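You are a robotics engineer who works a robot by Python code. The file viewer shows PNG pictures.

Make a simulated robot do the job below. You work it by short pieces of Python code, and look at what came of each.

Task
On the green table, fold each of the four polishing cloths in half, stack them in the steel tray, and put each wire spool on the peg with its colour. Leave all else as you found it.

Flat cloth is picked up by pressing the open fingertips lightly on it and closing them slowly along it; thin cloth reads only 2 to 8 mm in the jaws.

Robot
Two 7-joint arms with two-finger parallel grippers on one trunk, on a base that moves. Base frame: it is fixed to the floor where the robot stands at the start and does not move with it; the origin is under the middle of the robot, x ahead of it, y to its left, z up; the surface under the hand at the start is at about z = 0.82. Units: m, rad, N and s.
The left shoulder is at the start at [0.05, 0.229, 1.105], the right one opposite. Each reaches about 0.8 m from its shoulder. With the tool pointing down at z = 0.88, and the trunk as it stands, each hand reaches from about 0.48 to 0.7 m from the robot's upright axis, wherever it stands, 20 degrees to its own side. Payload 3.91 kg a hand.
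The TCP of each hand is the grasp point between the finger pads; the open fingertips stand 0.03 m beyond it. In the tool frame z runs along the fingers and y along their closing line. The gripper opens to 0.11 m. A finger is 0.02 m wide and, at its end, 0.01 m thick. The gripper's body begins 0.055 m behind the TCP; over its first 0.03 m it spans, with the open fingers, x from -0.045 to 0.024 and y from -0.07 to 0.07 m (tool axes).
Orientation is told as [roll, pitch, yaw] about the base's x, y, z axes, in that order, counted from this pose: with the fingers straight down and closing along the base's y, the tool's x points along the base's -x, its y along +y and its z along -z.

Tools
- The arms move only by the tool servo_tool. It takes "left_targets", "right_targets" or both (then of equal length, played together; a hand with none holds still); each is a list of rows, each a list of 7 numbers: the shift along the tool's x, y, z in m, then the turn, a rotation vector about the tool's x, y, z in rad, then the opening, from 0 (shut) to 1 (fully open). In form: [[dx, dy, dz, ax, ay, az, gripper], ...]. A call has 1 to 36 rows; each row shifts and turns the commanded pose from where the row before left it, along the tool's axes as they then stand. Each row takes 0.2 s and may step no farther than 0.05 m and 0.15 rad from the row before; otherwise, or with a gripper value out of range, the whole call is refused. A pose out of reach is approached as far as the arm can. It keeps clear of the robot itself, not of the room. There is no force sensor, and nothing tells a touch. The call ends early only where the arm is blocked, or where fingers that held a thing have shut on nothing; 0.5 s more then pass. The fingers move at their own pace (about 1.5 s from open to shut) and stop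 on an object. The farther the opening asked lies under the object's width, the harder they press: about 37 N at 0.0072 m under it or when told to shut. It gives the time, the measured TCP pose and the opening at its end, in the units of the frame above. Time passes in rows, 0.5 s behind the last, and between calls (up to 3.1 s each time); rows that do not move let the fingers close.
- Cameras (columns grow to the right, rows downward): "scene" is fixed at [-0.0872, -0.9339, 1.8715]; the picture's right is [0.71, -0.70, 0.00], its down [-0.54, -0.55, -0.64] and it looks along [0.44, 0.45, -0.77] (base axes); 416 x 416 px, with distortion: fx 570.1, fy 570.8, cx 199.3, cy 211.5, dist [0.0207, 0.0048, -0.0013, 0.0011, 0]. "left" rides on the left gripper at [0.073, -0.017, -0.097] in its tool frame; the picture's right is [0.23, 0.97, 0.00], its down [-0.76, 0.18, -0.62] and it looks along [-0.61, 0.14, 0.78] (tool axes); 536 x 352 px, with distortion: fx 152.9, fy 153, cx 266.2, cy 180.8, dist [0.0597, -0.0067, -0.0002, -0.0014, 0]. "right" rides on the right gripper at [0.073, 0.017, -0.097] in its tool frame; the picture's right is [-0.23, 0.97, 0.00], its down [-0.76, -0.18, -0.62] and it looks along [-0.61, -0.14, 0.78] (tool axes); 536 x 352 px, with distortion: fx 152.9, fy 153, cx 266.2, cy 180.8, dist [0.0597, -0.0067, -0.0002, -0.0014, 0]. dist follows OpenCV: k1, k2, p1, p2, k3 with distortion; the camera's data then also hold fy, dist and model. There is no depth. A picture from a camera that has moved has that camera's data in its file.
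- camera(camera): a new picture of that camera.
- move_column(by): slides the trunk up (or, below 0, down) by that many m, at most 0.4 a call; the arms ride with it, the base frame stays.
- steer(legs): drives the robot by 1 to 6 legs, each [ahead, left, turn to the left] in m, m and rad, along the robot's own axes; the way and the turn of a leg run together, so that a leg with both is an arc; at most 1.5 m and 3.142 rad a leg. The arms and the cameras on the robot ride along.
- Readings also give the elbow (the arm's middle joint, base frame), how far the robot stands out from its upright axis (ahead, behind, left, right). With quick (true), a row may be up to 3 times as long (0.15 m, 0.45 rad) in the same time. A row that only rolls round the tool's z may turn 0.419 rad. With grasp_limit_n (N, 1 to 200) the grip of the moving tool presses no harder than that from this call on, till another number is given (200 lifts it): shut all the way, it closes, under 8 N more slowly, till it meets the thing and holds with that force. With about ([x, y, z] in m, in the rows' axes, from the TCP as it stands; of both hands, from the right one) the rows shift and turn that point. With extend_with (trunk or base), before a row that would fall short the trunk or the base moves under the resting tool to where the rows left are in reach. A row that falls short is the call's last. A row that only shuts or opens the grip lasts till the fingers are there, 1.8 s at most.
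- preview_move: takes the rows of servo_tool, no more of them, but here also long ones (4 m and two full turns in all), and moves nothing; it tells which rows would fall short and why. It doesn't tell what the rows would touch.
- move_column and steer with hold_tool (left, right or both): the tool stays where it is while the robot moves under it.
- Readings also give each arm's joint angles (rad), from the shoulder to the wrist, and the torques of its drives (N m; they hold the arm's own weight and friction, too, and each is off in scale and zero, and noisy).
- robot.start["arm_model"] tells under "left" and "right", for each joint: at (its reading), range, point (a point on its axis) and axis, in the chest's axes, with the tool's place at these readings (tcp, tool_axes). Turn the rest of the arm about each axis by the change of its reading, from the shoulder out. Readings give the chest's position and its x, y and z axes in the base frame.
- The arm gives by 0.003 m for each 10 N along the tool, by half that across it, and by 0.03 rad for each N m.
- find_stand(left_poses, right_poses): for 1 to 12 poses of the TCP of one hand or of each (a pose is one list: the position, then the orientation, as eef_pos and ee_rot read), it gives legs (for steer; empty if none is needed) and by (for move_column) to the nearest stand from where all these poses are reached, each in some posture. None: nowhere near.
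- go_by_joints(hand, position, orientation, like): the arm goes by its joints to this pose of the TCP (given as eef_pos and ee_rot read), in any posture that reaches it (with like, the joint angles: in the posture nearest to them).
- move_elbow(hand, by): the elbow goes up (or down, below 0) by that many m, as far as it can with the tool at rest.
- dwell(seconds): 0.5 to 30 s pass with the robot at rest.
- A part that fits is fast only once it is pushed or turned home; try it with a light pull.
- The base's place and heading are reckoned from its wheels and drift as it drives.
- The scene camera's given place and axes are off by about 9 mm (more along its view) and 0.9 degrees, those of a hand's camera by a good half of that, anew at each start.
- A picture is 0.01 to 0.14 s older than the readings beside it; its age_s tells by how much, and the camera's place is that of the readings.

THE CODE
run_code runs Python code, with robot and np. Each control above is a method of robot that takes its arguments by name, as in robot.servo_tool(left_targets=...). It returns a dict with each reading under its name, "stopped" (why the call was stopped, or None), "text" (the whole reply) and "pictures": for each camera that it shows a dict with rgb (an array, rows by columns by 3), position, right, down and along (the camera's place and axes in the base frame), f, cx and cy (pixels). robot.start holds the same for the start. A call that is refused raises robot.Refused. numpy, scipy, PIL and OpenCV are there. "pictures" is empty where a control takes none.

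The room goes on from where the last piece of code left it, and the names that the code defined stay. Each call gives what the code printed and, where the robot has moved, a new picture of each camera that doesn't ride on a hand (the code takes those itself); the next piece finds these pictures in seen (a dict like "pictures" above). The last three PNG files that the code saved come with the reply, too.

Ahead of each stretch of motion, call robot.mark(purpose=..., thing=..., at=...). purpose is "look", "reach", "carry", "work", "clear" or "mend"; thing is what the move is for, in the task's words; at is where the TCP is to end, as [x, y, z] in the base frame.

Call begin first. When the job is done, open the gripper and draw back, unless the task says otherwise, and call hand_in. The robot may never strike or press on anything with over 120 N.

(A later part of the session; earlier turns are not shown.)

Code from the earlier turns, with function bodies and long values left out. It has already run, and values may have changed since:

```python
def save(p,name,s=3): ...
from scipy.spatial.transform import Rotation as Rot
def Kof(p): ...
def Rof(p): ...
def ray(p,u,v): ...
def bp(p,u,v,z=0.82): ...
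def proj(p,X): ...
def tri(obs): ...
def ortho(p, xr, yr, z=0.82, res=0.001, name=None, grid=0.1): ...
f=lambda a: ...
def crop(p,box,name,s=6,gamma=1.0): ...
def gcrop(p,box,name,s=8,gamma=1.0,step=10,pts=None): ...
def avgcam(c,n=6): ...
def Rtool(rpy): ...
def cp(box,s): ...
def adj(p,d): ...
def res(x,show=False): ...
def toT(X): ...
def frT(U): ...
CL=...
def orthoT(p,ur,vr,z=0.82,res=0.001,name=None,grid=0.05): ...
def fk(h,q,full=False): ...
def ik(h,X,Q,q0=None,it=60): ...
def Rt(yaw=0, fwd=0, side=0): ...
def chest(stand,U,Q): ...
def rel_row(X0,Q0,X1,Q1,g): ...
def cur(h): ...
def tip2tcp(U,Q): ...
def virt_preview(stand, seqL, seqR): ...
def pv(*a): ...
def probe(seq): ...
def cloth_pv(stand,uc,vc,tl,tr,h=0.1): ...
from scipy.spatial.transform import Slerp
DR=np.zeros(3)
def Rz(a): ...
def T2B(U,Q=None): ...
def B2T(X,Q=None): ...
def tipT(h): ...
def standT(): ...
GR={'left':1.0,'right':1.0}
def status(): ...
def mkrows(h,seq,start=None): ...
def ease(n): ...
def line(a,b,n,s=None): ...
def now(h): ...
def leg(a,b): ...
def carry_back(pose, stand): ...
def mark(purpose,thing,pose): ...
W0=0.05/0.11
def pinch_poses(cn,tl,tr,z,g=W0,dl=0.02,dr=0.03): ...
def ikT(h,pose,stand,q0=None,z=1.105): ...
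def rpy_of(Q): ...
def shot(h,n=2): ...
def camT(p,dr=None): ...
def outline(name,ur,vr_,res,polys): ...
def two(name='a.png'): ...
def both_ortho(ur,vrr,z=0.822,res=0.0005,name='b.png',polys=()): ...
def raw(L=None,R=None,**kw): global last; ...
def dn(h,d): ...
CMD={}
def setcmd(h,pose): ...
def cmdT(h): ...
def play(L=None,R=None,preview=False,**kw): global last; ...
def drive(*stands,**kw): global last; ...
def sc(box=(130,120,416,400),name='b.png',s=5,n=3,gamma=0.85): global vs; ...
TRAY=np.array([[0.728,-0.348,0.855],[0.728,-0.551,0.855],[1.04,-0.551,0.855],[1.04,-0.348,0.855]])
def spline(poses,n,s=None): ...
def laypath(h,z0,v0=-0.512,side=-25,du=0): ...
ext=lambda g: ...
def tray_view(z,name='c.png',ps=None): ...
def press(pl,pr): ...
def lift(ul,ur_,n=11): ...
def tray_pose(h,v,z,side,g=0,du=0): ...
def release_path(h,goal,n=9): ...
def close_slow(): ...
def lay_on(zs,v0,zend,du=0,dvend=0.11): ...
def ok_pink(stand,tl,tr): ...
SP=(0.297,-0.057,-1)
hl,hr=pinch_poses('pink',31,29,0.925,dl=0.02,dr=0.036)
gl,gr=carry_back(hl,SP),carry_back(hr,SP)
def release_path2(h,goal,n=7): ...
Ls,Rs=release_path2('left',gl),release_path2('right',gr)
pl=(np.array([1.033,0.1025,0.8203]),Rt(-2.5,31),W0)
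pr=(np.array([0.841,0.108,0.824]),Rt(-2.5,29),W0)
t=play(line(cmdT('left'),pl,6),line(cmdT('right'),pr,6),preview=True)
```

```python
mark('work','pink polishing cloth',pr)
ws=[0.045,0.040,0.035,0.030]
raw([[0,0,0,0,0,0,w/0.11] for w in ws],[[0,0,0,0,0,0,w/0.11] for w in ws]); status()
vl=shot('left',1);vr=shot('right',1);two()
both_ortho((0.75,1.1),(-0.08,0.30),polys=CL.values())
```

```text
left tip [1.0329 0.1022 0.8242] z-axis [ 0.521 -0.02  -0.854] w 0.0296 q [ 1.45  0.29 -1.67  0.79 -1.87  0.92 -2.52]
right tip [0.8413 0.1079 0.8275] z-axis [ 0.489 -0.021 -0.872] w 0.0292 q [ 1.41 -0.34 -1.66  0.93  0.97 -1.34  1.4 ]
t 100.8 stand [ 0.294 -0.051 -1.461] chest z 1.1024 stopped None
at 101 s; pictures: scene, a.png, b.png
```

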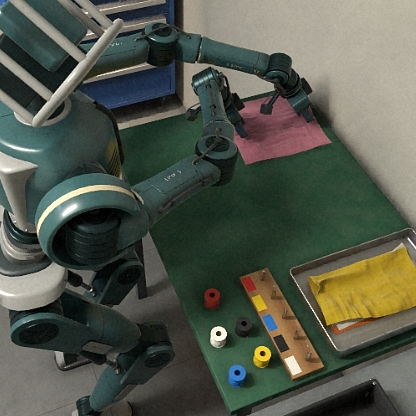

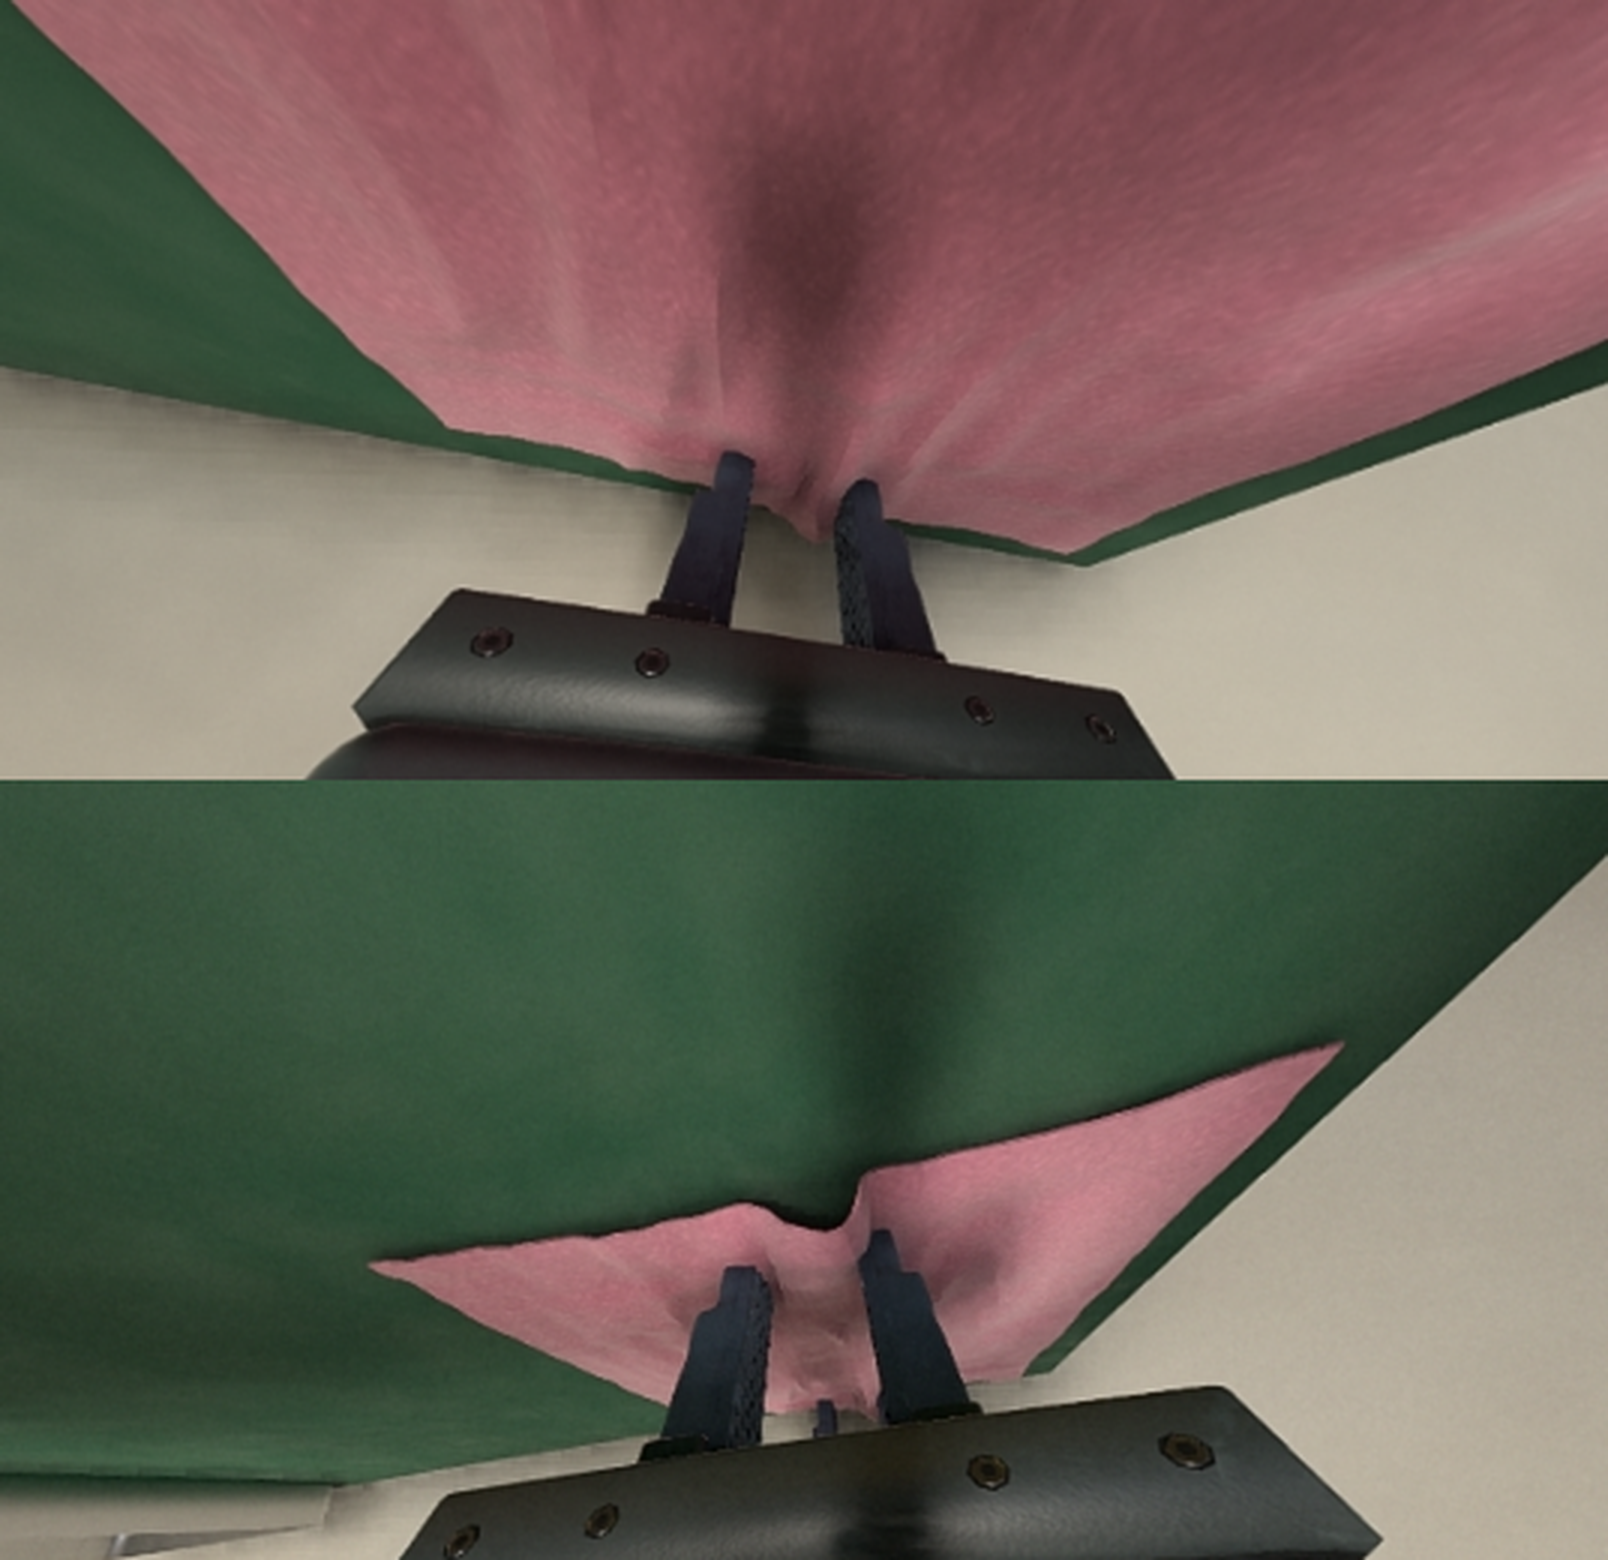

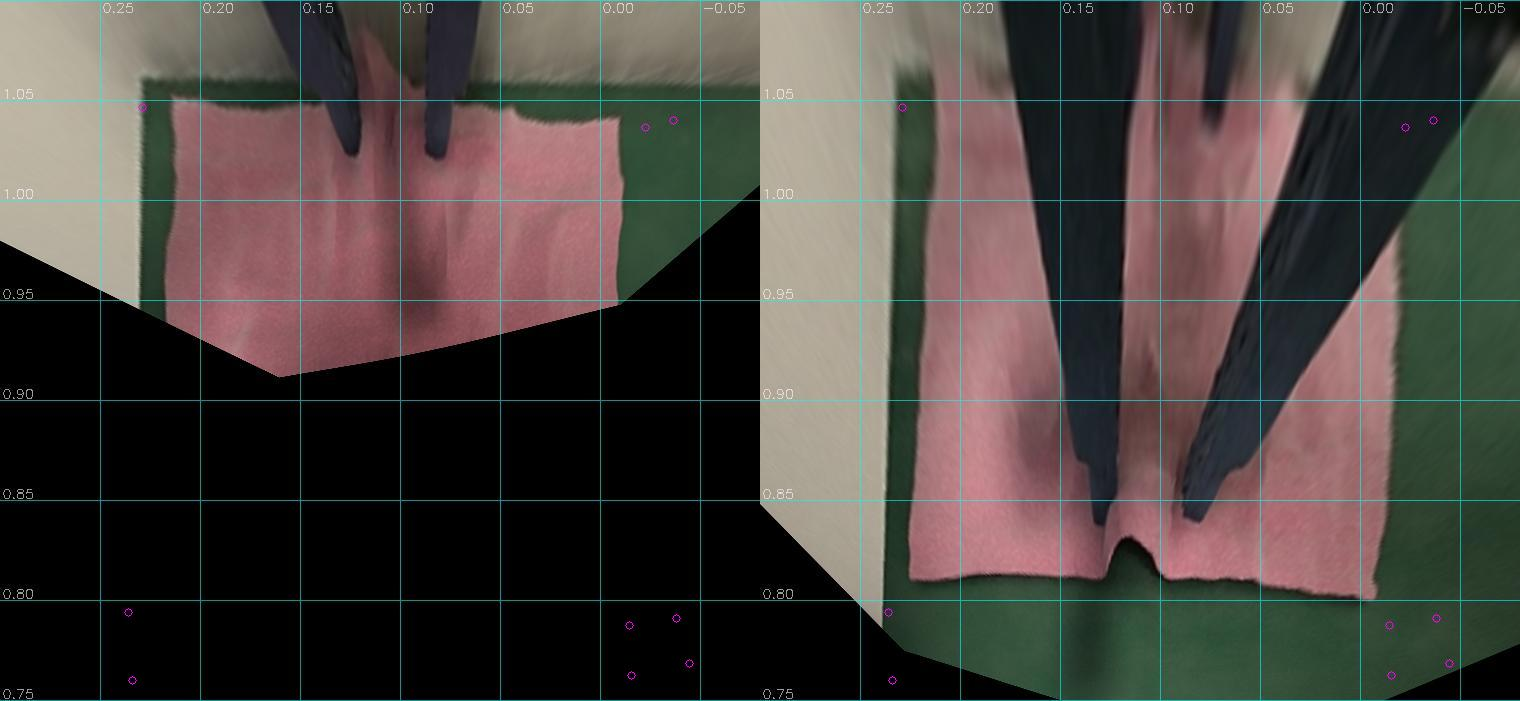

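```python
ws=[0.025,0.020,0.015,0.0]
raw([[0,0,0,0,0,0,w/0.11] for w in ws],[[0,0,0,0,0,0,w/0.11] for w in ws]); status()
vl=shot('left',1);vr=shot('right',1);two()
both_ortho((0.75,1.1),(-0.08,0.30),polys=CL.values())
```

```text
STOPPED stopped in row 3 (right hand): the held thing left the tool; the commanded pose is now the measured one
left tip [1.0327 0.1016 0.8243] z-axis [ 0.518 -0.027 -0.855] w 0.0133 q [ 1.45  0.29 -1.66  0.79 -1.87  0.93 -2.53]
right tip [0.8415 0.1077 0.8278] z-axis [ 0.496 -0.02  -0.868] w 0.0136 q [ 1.42 -0.34 -1.66  0.95  0.96 -1.34  1.41]
t 103.2 stand [ 0.294 -0.051 -1.461] chest z 1.1021 stopped stopped in row 3 (right hand): the held thing left the tool; the commanded pose is now the measured one
at 103 s; pictures: scene, a.png, b.png
```

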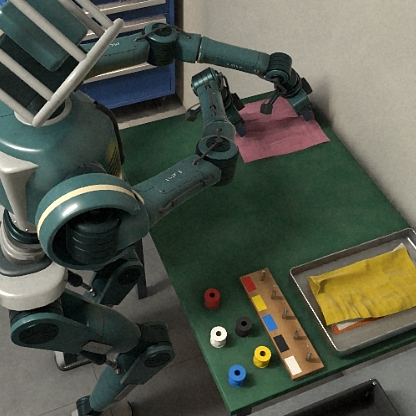

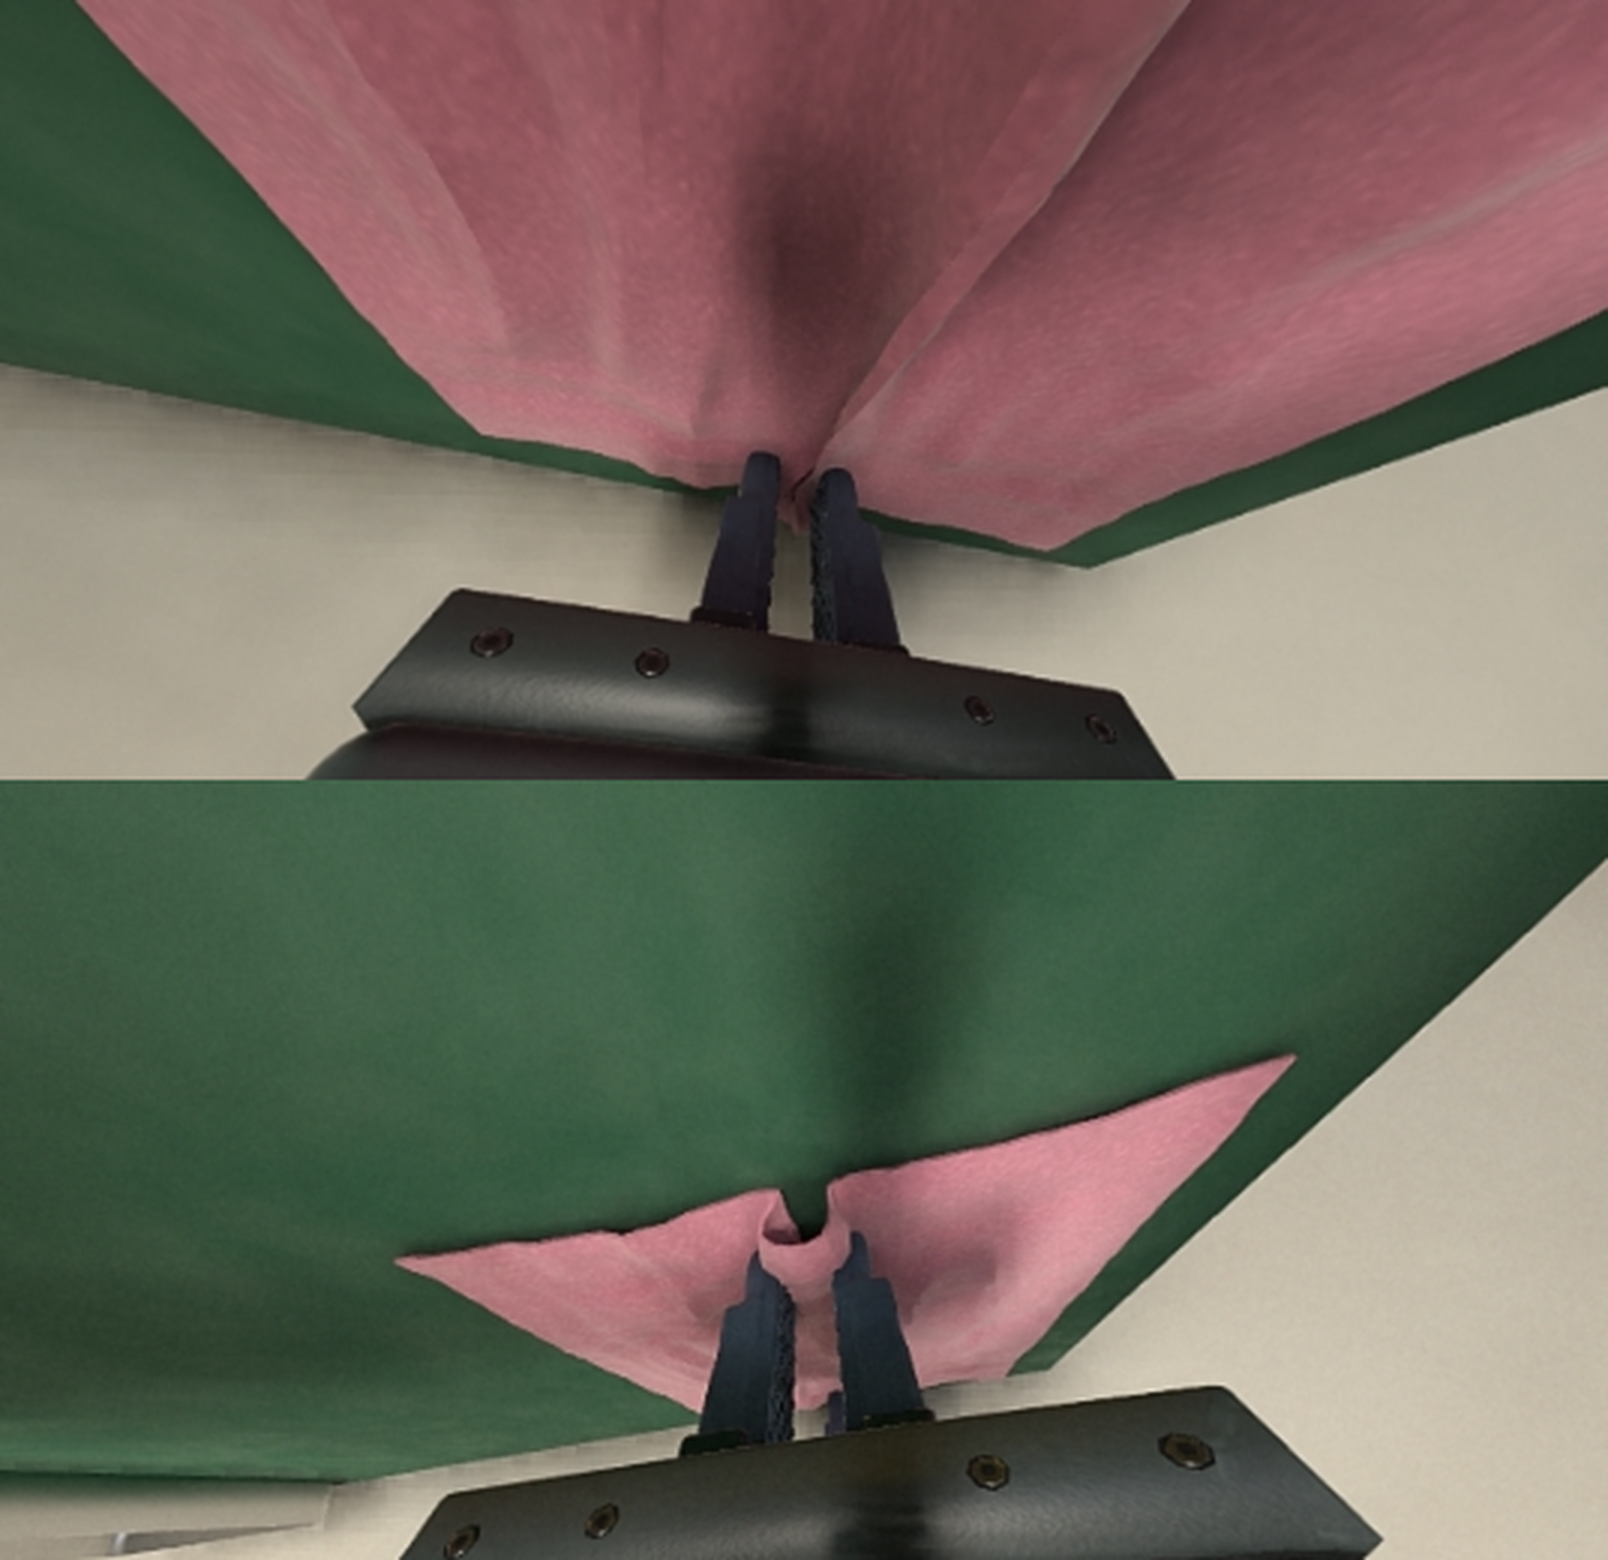

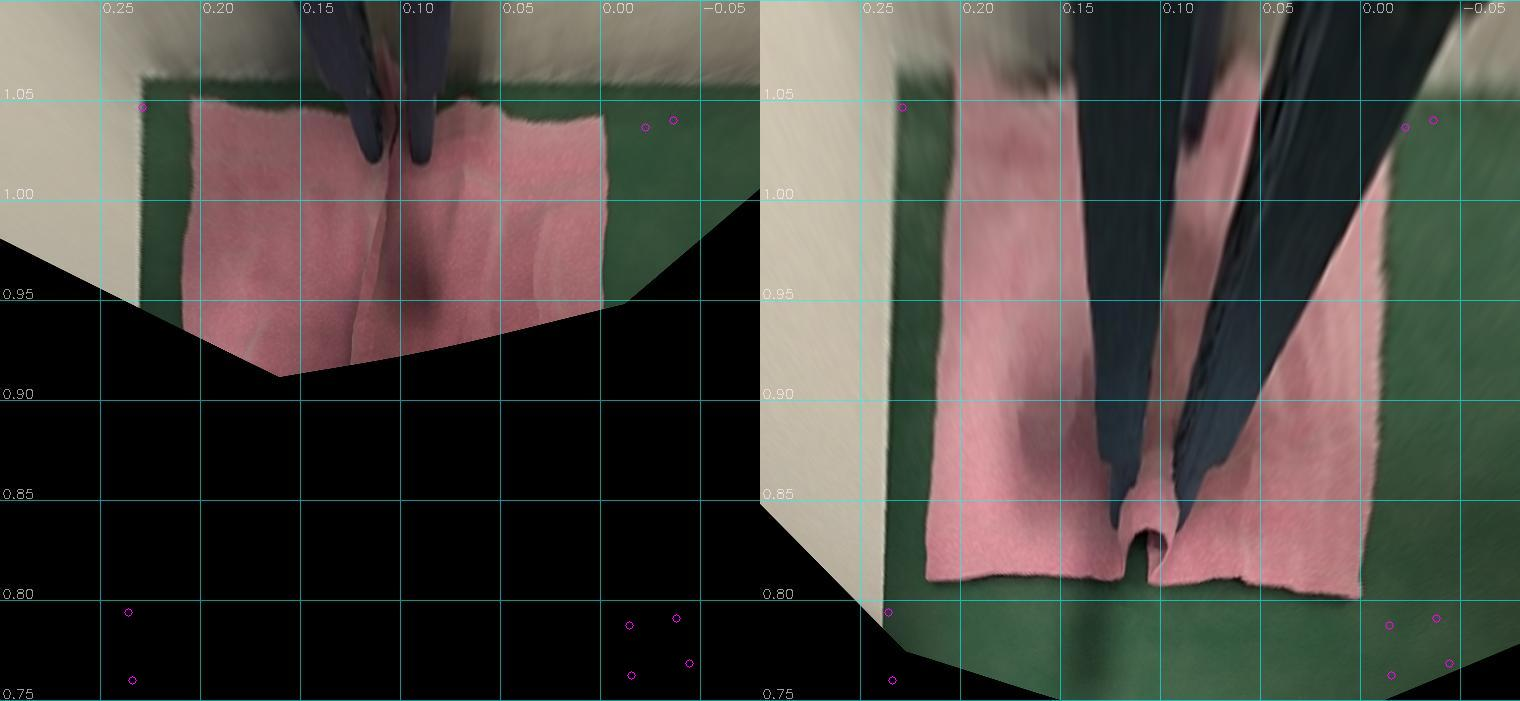

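```python
CMD.clear(); GR['left']=GR['right']=0.0135/0.11
s={}
for h in('left','right'):
    U,Q,g=now(h); s[h]=[(U-[0,0,0.002],Q,0),(U-[0,0,0.002],Q,0),(U-[0,0,0.002],Q,0)]
play(s['left'],s['right']); status()
vl=shot('left',1);vr=shot('right',1);two()
both_ortho((0.75,1.1),(-0.08,0.30),polys=CL.values())
```

```text
left off target (mm) [-0.2 -1.6  2.7] rot [-0.004 -0.003 -0.002]
right off target (mm) [ 0.2 -0.1  2.1] rot [ 0.002 -0.005 -0.001]
left tip [1.0325 0.1    0.8251] z-axis [ 0.52  -0.031 -0.854] w 0.0027 q [ 1.45  0.29 -1.66  0.8  -1.87  0.92 -2.53]
right tip [0.8417 0.1076 0.8278] z-axis [ 0.501 -0.019 -0.865] w 0.002 q [ 1.41 -0.34 -1.66  0.95  0.95 -1.34  1.41]
t 103.9 stand [ 0.294 -0.051 -1.461] chest z 1.1024 stopped None
at 104 s; pictures: scene, a.png, b.png
```

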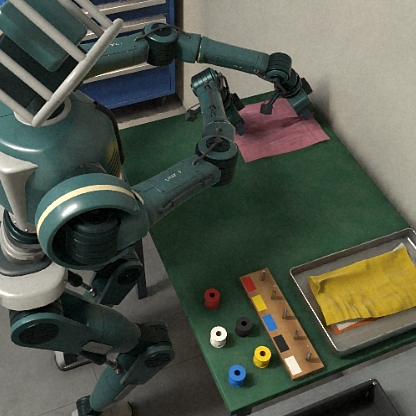

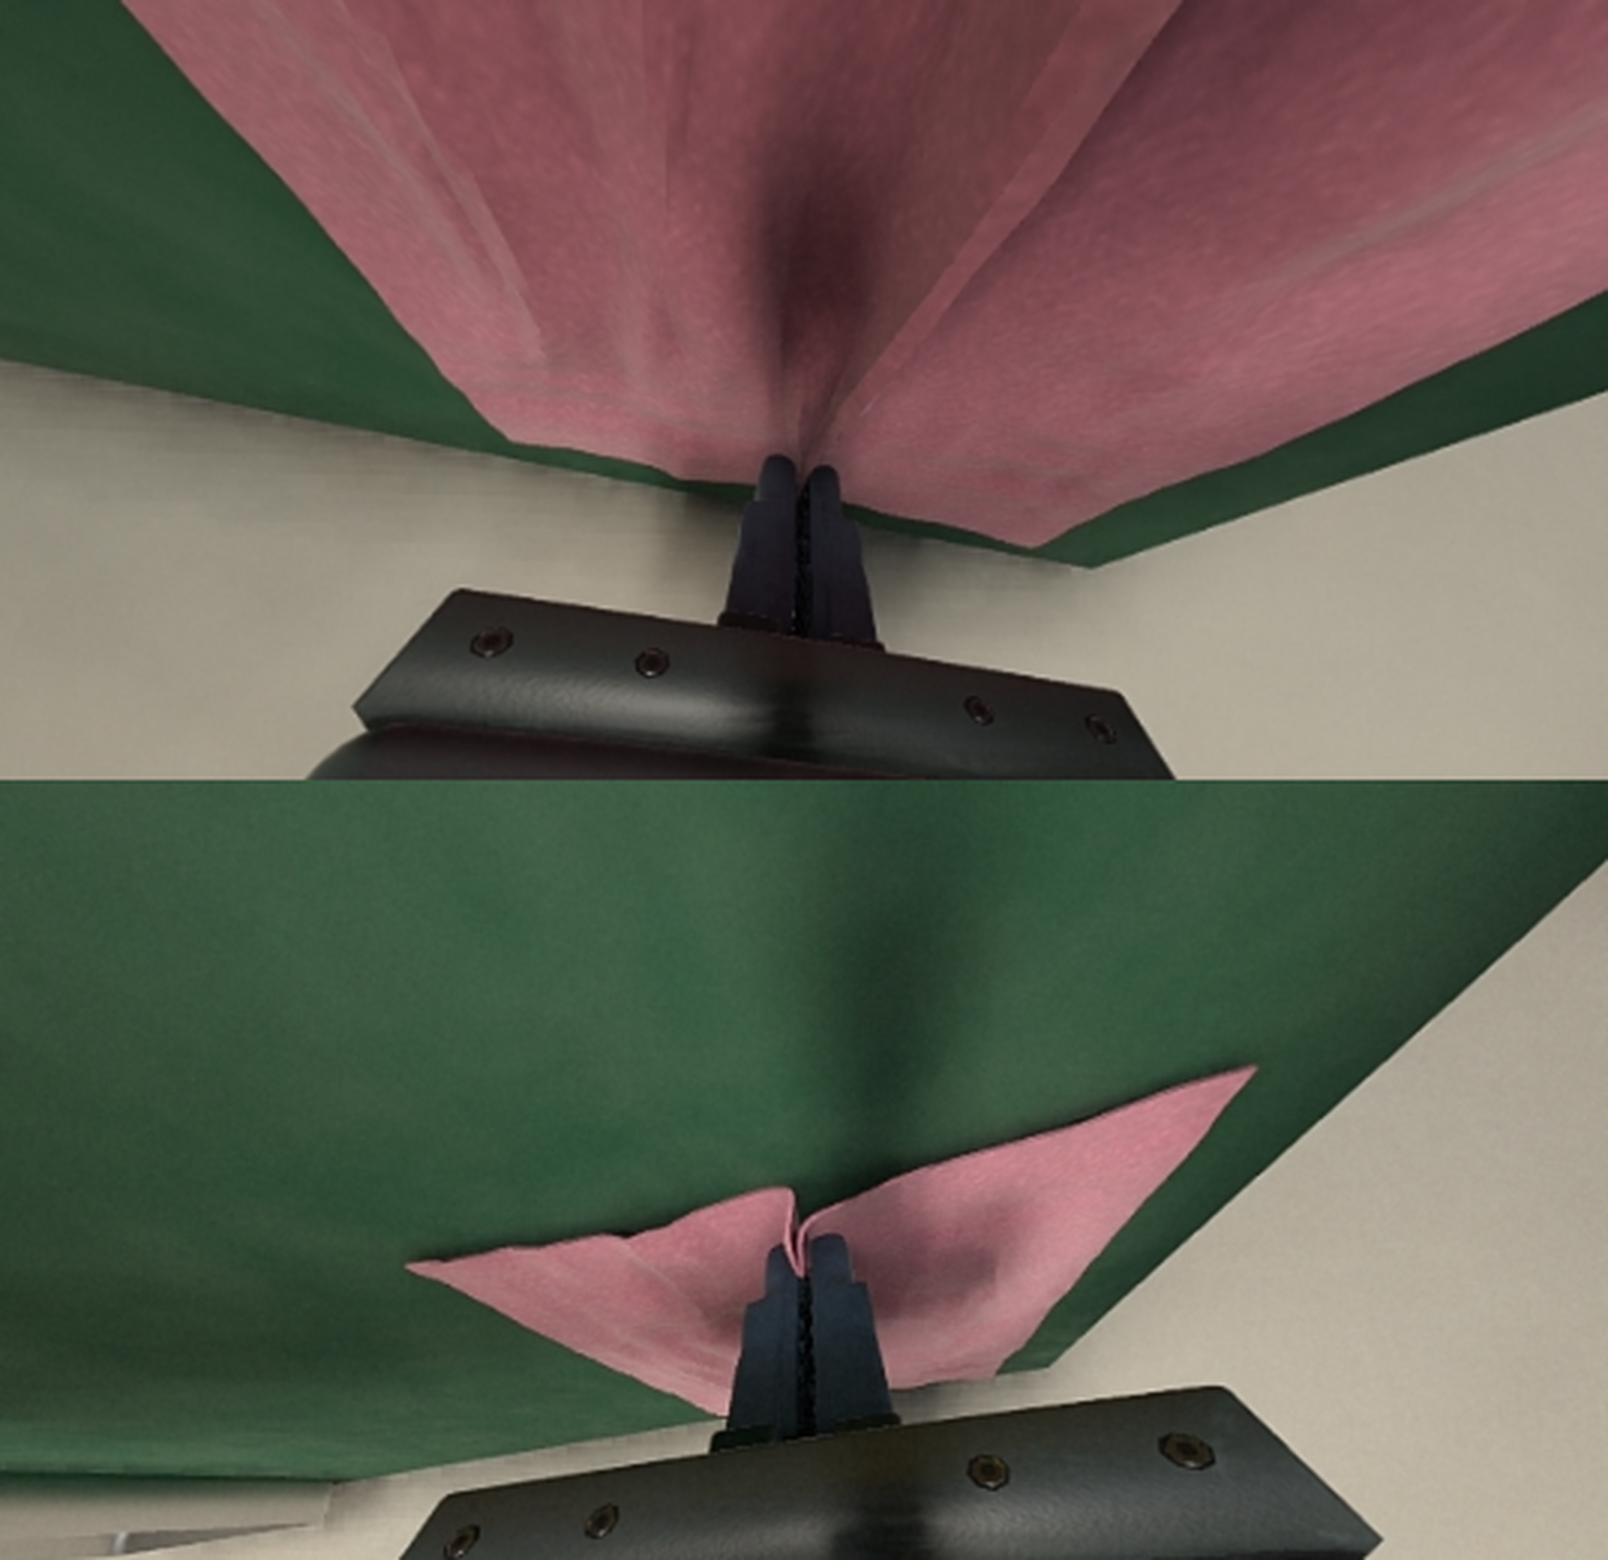

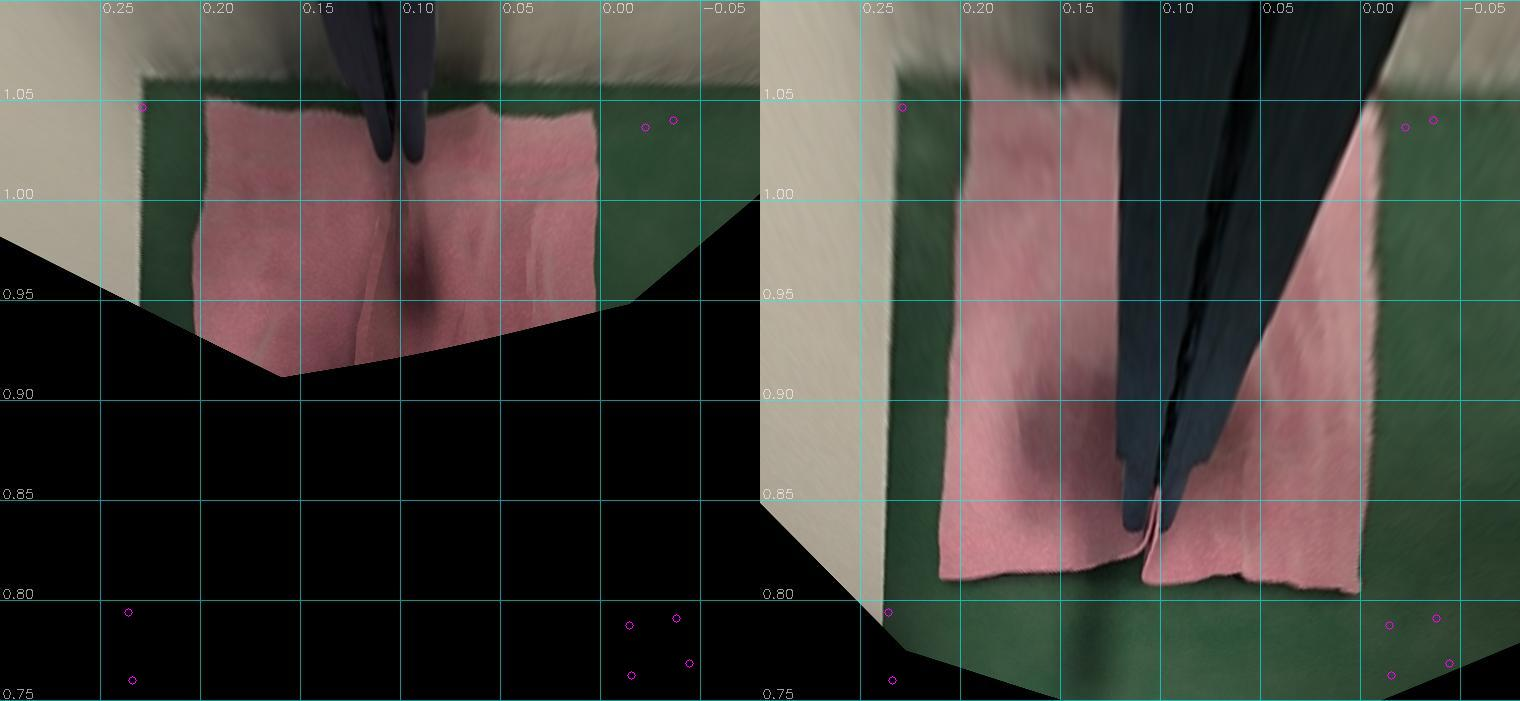

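```python
STT=(0.277,-0.23,-25)
TL,TR,SEP=31,27,0.191
ul,ur_=[carry_back(tray_pose(h,-0.35,1.0,-8),STT) for h in('left','right')]
s={}
for h,p in(('left',ul),('right',ur_)):
    a=cmdT(h); sl=Slerp([0,1],Rot.from_matrix([a[1],p[1]])); seq=[]
    for t in ease(13):
        k=np.clip((t-0.3)/0.7,0,1); k=k*k*(3-2*k)
        U=a[0]+(p[0]-a[0])*[k,k,t]; seq.append((U,sl(k).as_matrix(),0))
    s[h]=seq
fut={h:[carry_back(q,STT) for q in spline([tray_pose(h,-0.35,1.0,-8),tray_pose(h,-0.47,0.995,-20),tray_pose(h,-0.507,0.96,-25),tray_pose(h,-0.46,0.915,-25),tray_pose(h,-0.40,0.86,-25)],16)] for h in s}
t=play(s['left']+fut['left'],s['right']+fut['right'],preview=True); print(t,ul[0],ur_[0])
print([np.round(np.linalg.norm(a[0]-b[0]),3) for a,b in zip(s['left'],s['right'])])
```

```text
every row is in reach [0.99378567 0.12719395 1.        ] [0.82027655 0.04724656 1.        ]
[np.float64(0.191), np.float64(0.191), np.float64(0.191), np.float64(0.191), np.float64(0.191), np.float64(0.189), np.float64(0.187), np.float64(0.186), np.float64(0.187), np.float64(0.188), np.float64(0.19), np.float64(0.191), np.float64(0.191)]
at 104 s; pictures: scene
```

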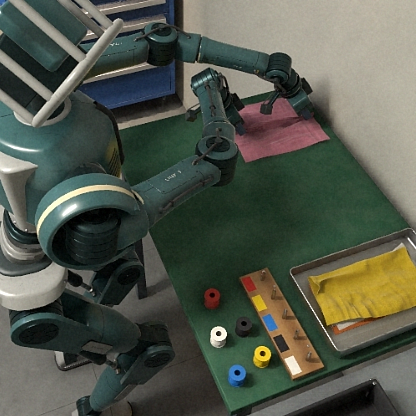

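```python
for i in range(len(s['left'])):
    a,b=s['left'][i],s['right'][i]; m=(a[0]+b[0])/2; d=(a[0]-b[0]); d=d/np.linalg.norm(d)*0.191/2
    s['left'][i]=(m+d,a[1],0); s['right'][i]=(m-d,b[1],0)
mark('work','pink polishing cloth',ur_)
play(s['left'],s['right']); status()
vl=shot('left',1);vr=shot('right',1);two()
sc((190,30,360,190),s=8,n=1)
```

```text
left off target (mm) [ 0.8  0.4 -1. ] rot [-0.001  0.003  0.001]
right off target (mm) [ 0.6  0.6 -0.4] rot [-0.002  0.01  -0.004]
left tip [0.9946 0.1275 0.999 ] z-axis [ 0.517  0.096 -0.851] w 0.0027 q [ 1.75  0.44 -1.62  1.11 -1.87  1.32 -1.96]
right tip [0.8209 0.0478 0.9996] z-axis [ 0.457  0.065 -0.887] w 0.002 q [ 1.7  -0.05 -1.43  1.35  1.22 -1.57  0.92]
t 107.0 stand [ 0.294 -0.051 -1.461] chest z 1.1017 stopped None
at 108 s; pictures: scene, a.png, b.png
```

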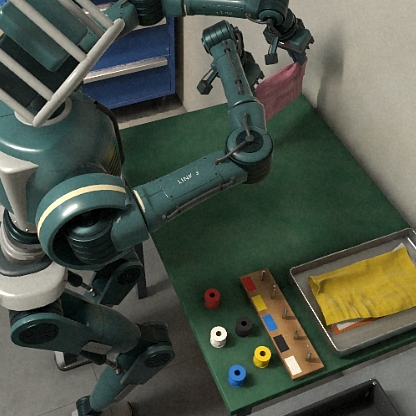

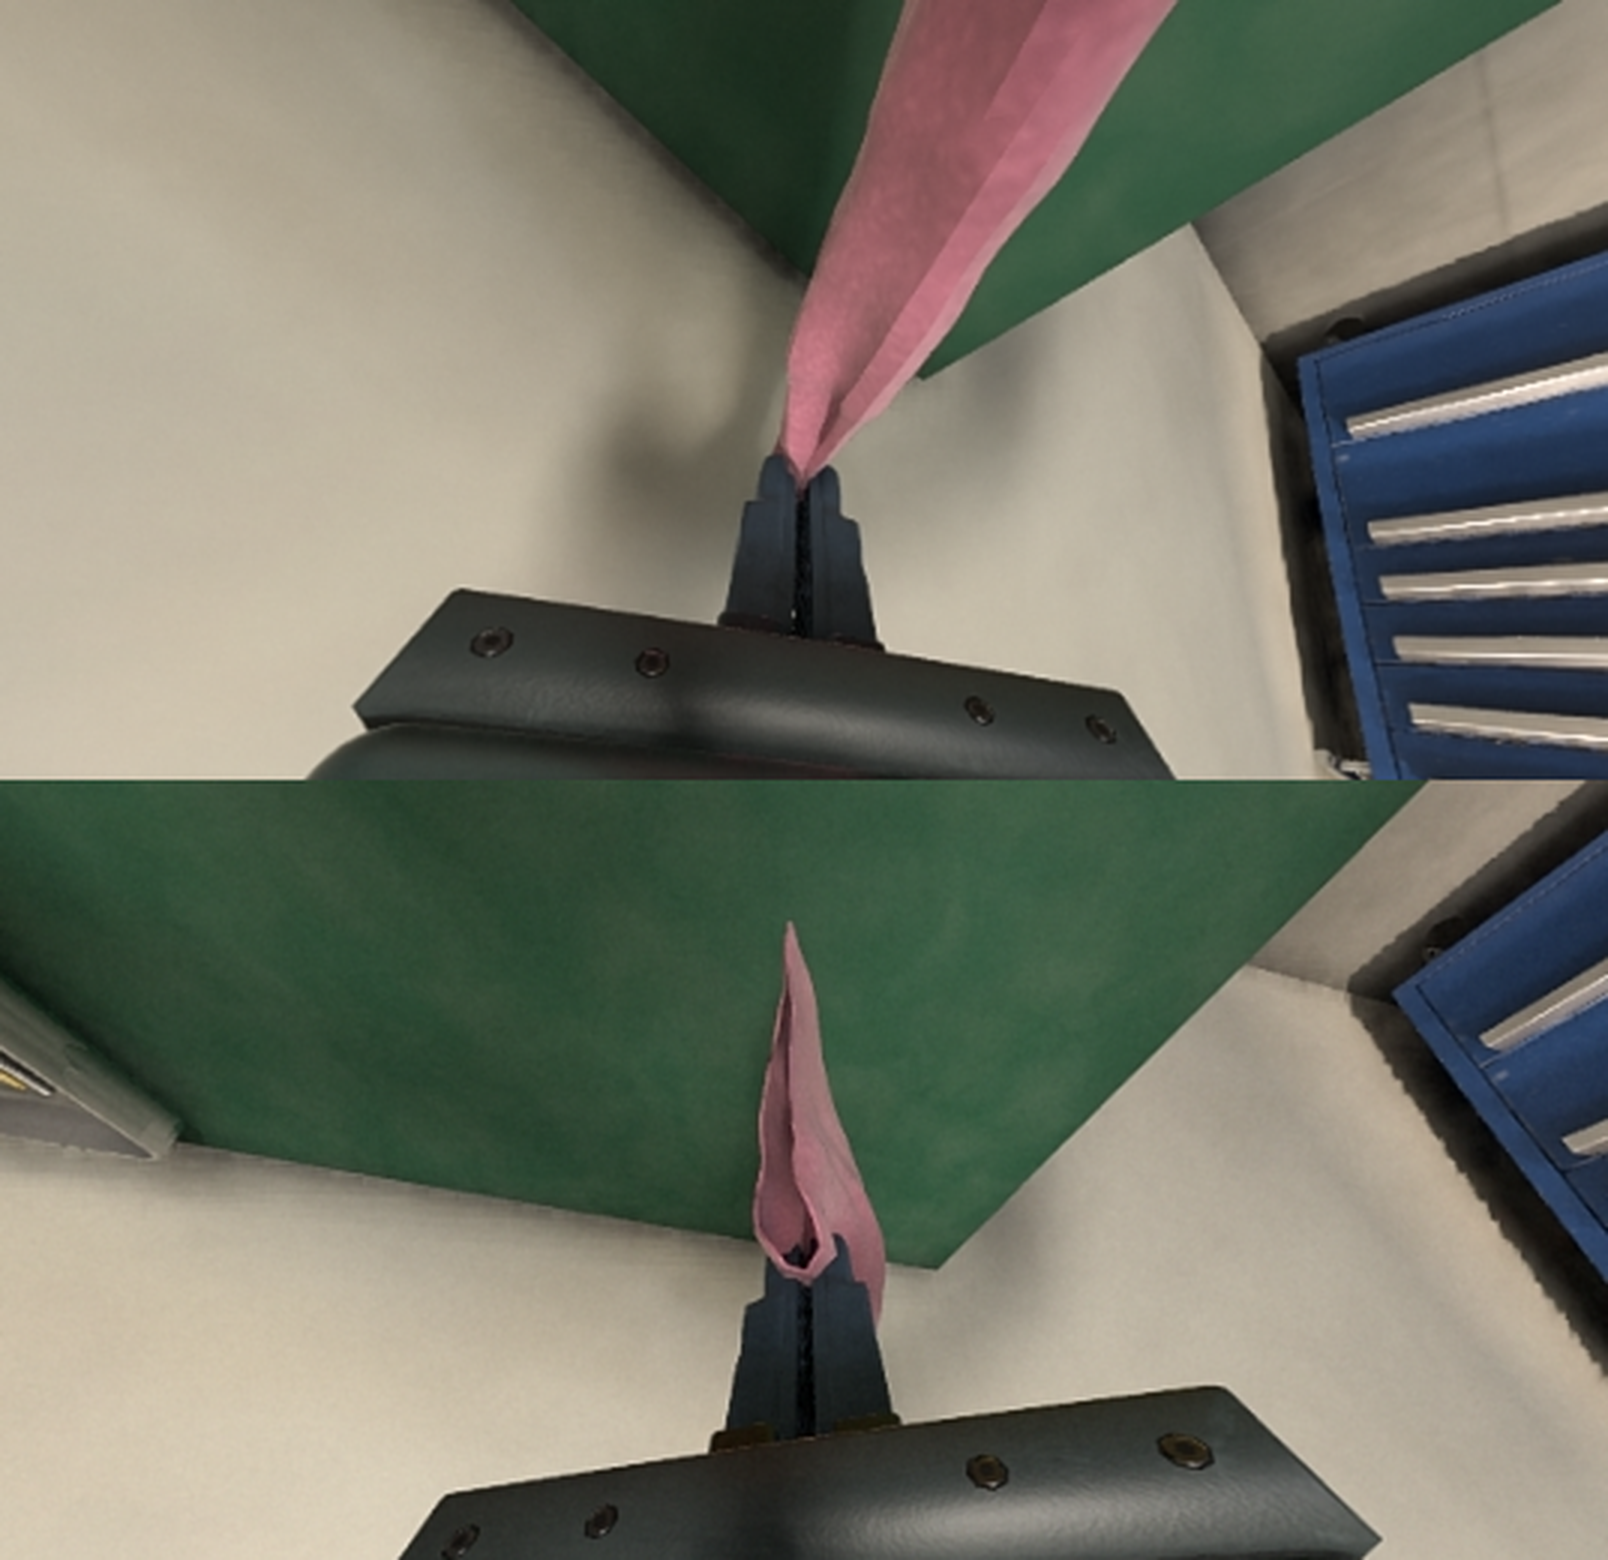

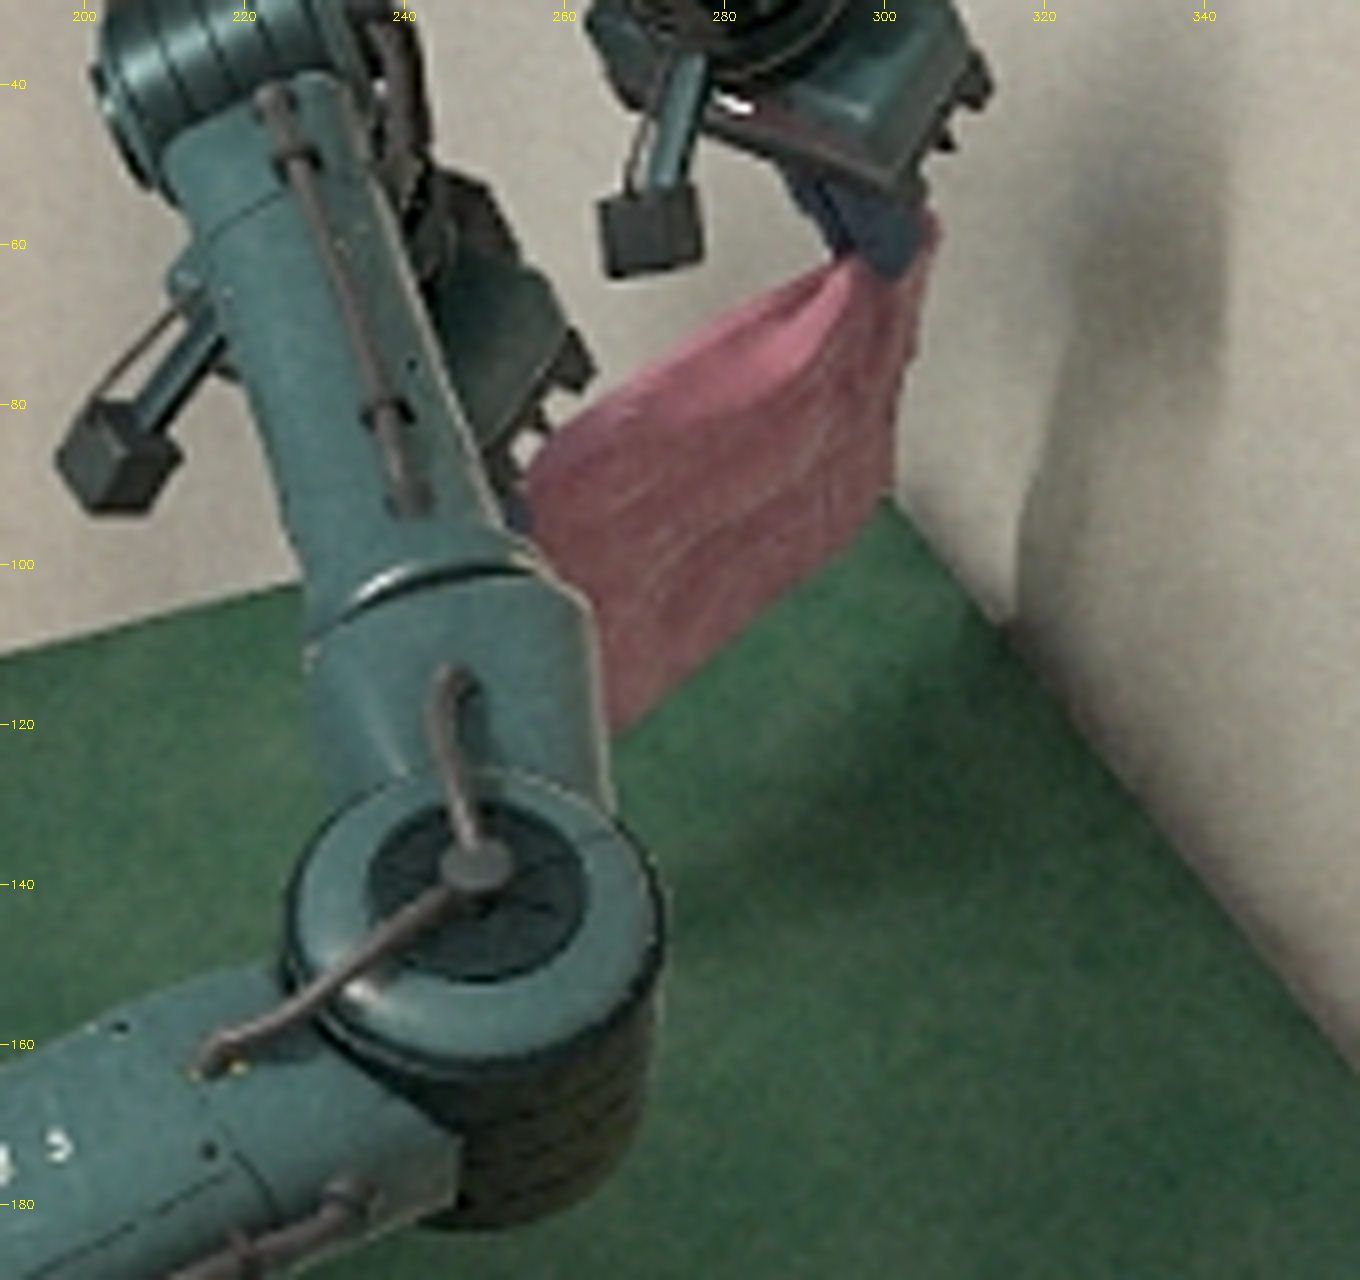

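```python
mark('carry','pink polishing cloth',tray_pose('right',-0.40,0.865,-25))
drive(STT); status()
vl=shot('left',1);vr=shot('right',1)
both_ortho((0.6,1.1),(-0.62,-0.22),z=0.854,res=0.0005,polys=[TRAY],name='a.png')
```

```text
left tip [ 0.9905 -0.3446  0.9993] z-axis [ 0.514 -0.114 -0.85 ] w 0.0027 q [ 1.75  0.44 -1.62  1.11 -1.87  1.32 -1.96]
right tip [ 0.7995 -0.3483  0.9995] z-axis [ 0.447 -0.119 -0.886] w 0.002 q [ 1.7  -0.04 -1.43  1.35  1.22 -1.57  0.91]
t 110.2 stand [  0.279  -0.228 -24.78 ] chest z 1.1018 stopped None
at 111 s; pictures: scene, a.png
```

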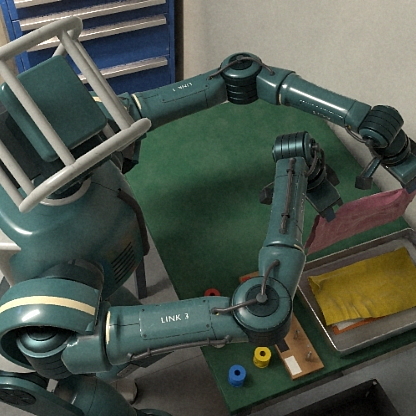

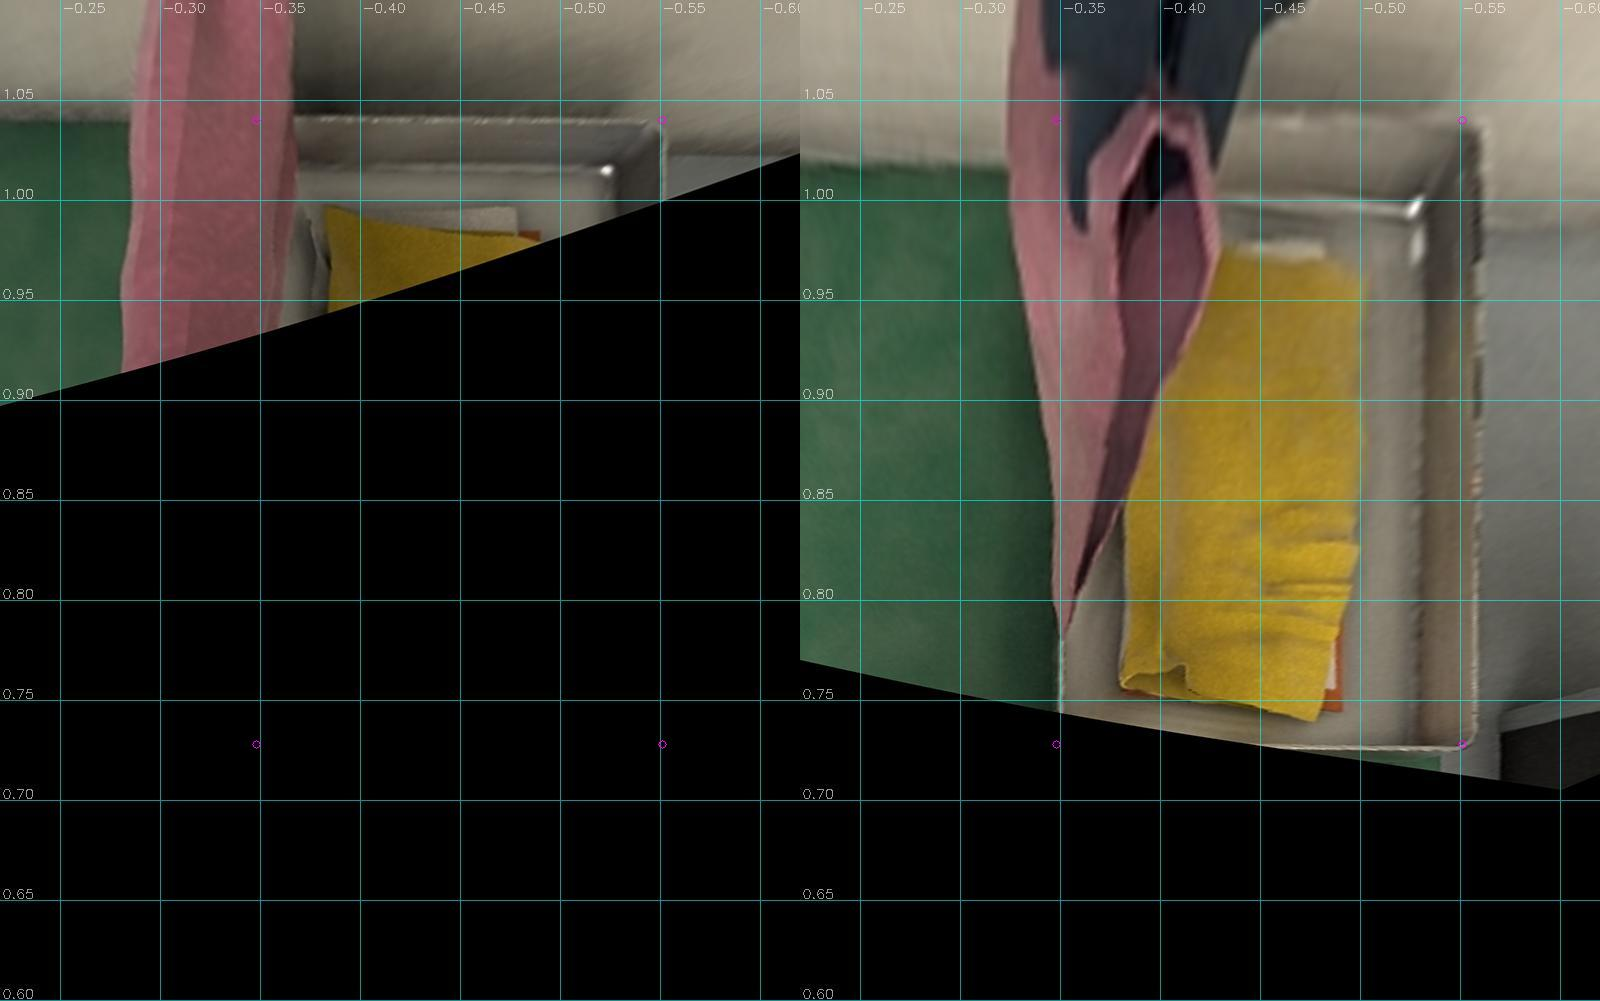

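```python
DR[:]=[0.004,0.014,0]
paths={h:spline([cmdT(h),tray_pose(h,-0.468,0.995,-20,du=-0.002),tray_pose(h,-0.505,0.966,-25,du=-0.002)],9) for h in('left','right')}
t=play(paths['left'],paths['right'],preview=True); print(t)
if t.startswith('every'):
    play(paths['left'],paths['right']); status()
    vl=shot('left',1);vr=shot('right',1);two()
    sc((236,180,416,380),s=7,n=1)
    tray_view(0.858)
```

```text
every row is in reach
left off target (mm) [ 0.6  1.6 -0.1] rot [-0.    -0.001 -0.001]
right off target (mm) [1.  0.8 0.9] rot [-0.003 -0.    -0.004]
left tip [ 0.9886 -0.4994  0.9659] z-axis [ 0.516 -0.363 -0.776] w 0.0027 q [ 1.62  0.03 -1.54  0.6  -1.86  1.01 -1.94]
right tip [ 0.798  -0.5042  0.9669] z-axis [ 0.453 -0.38  -0.806] w 0.002 q [ 1.69  0.24 -1.59  1.51  1.05 -1.56  0.73]
t 116.0 stand [  0.279  -0.221 -24.78 ] chest z 1.1021 stopped None
at 116 s; pictures: scene, a.png, b.png, c.png
```

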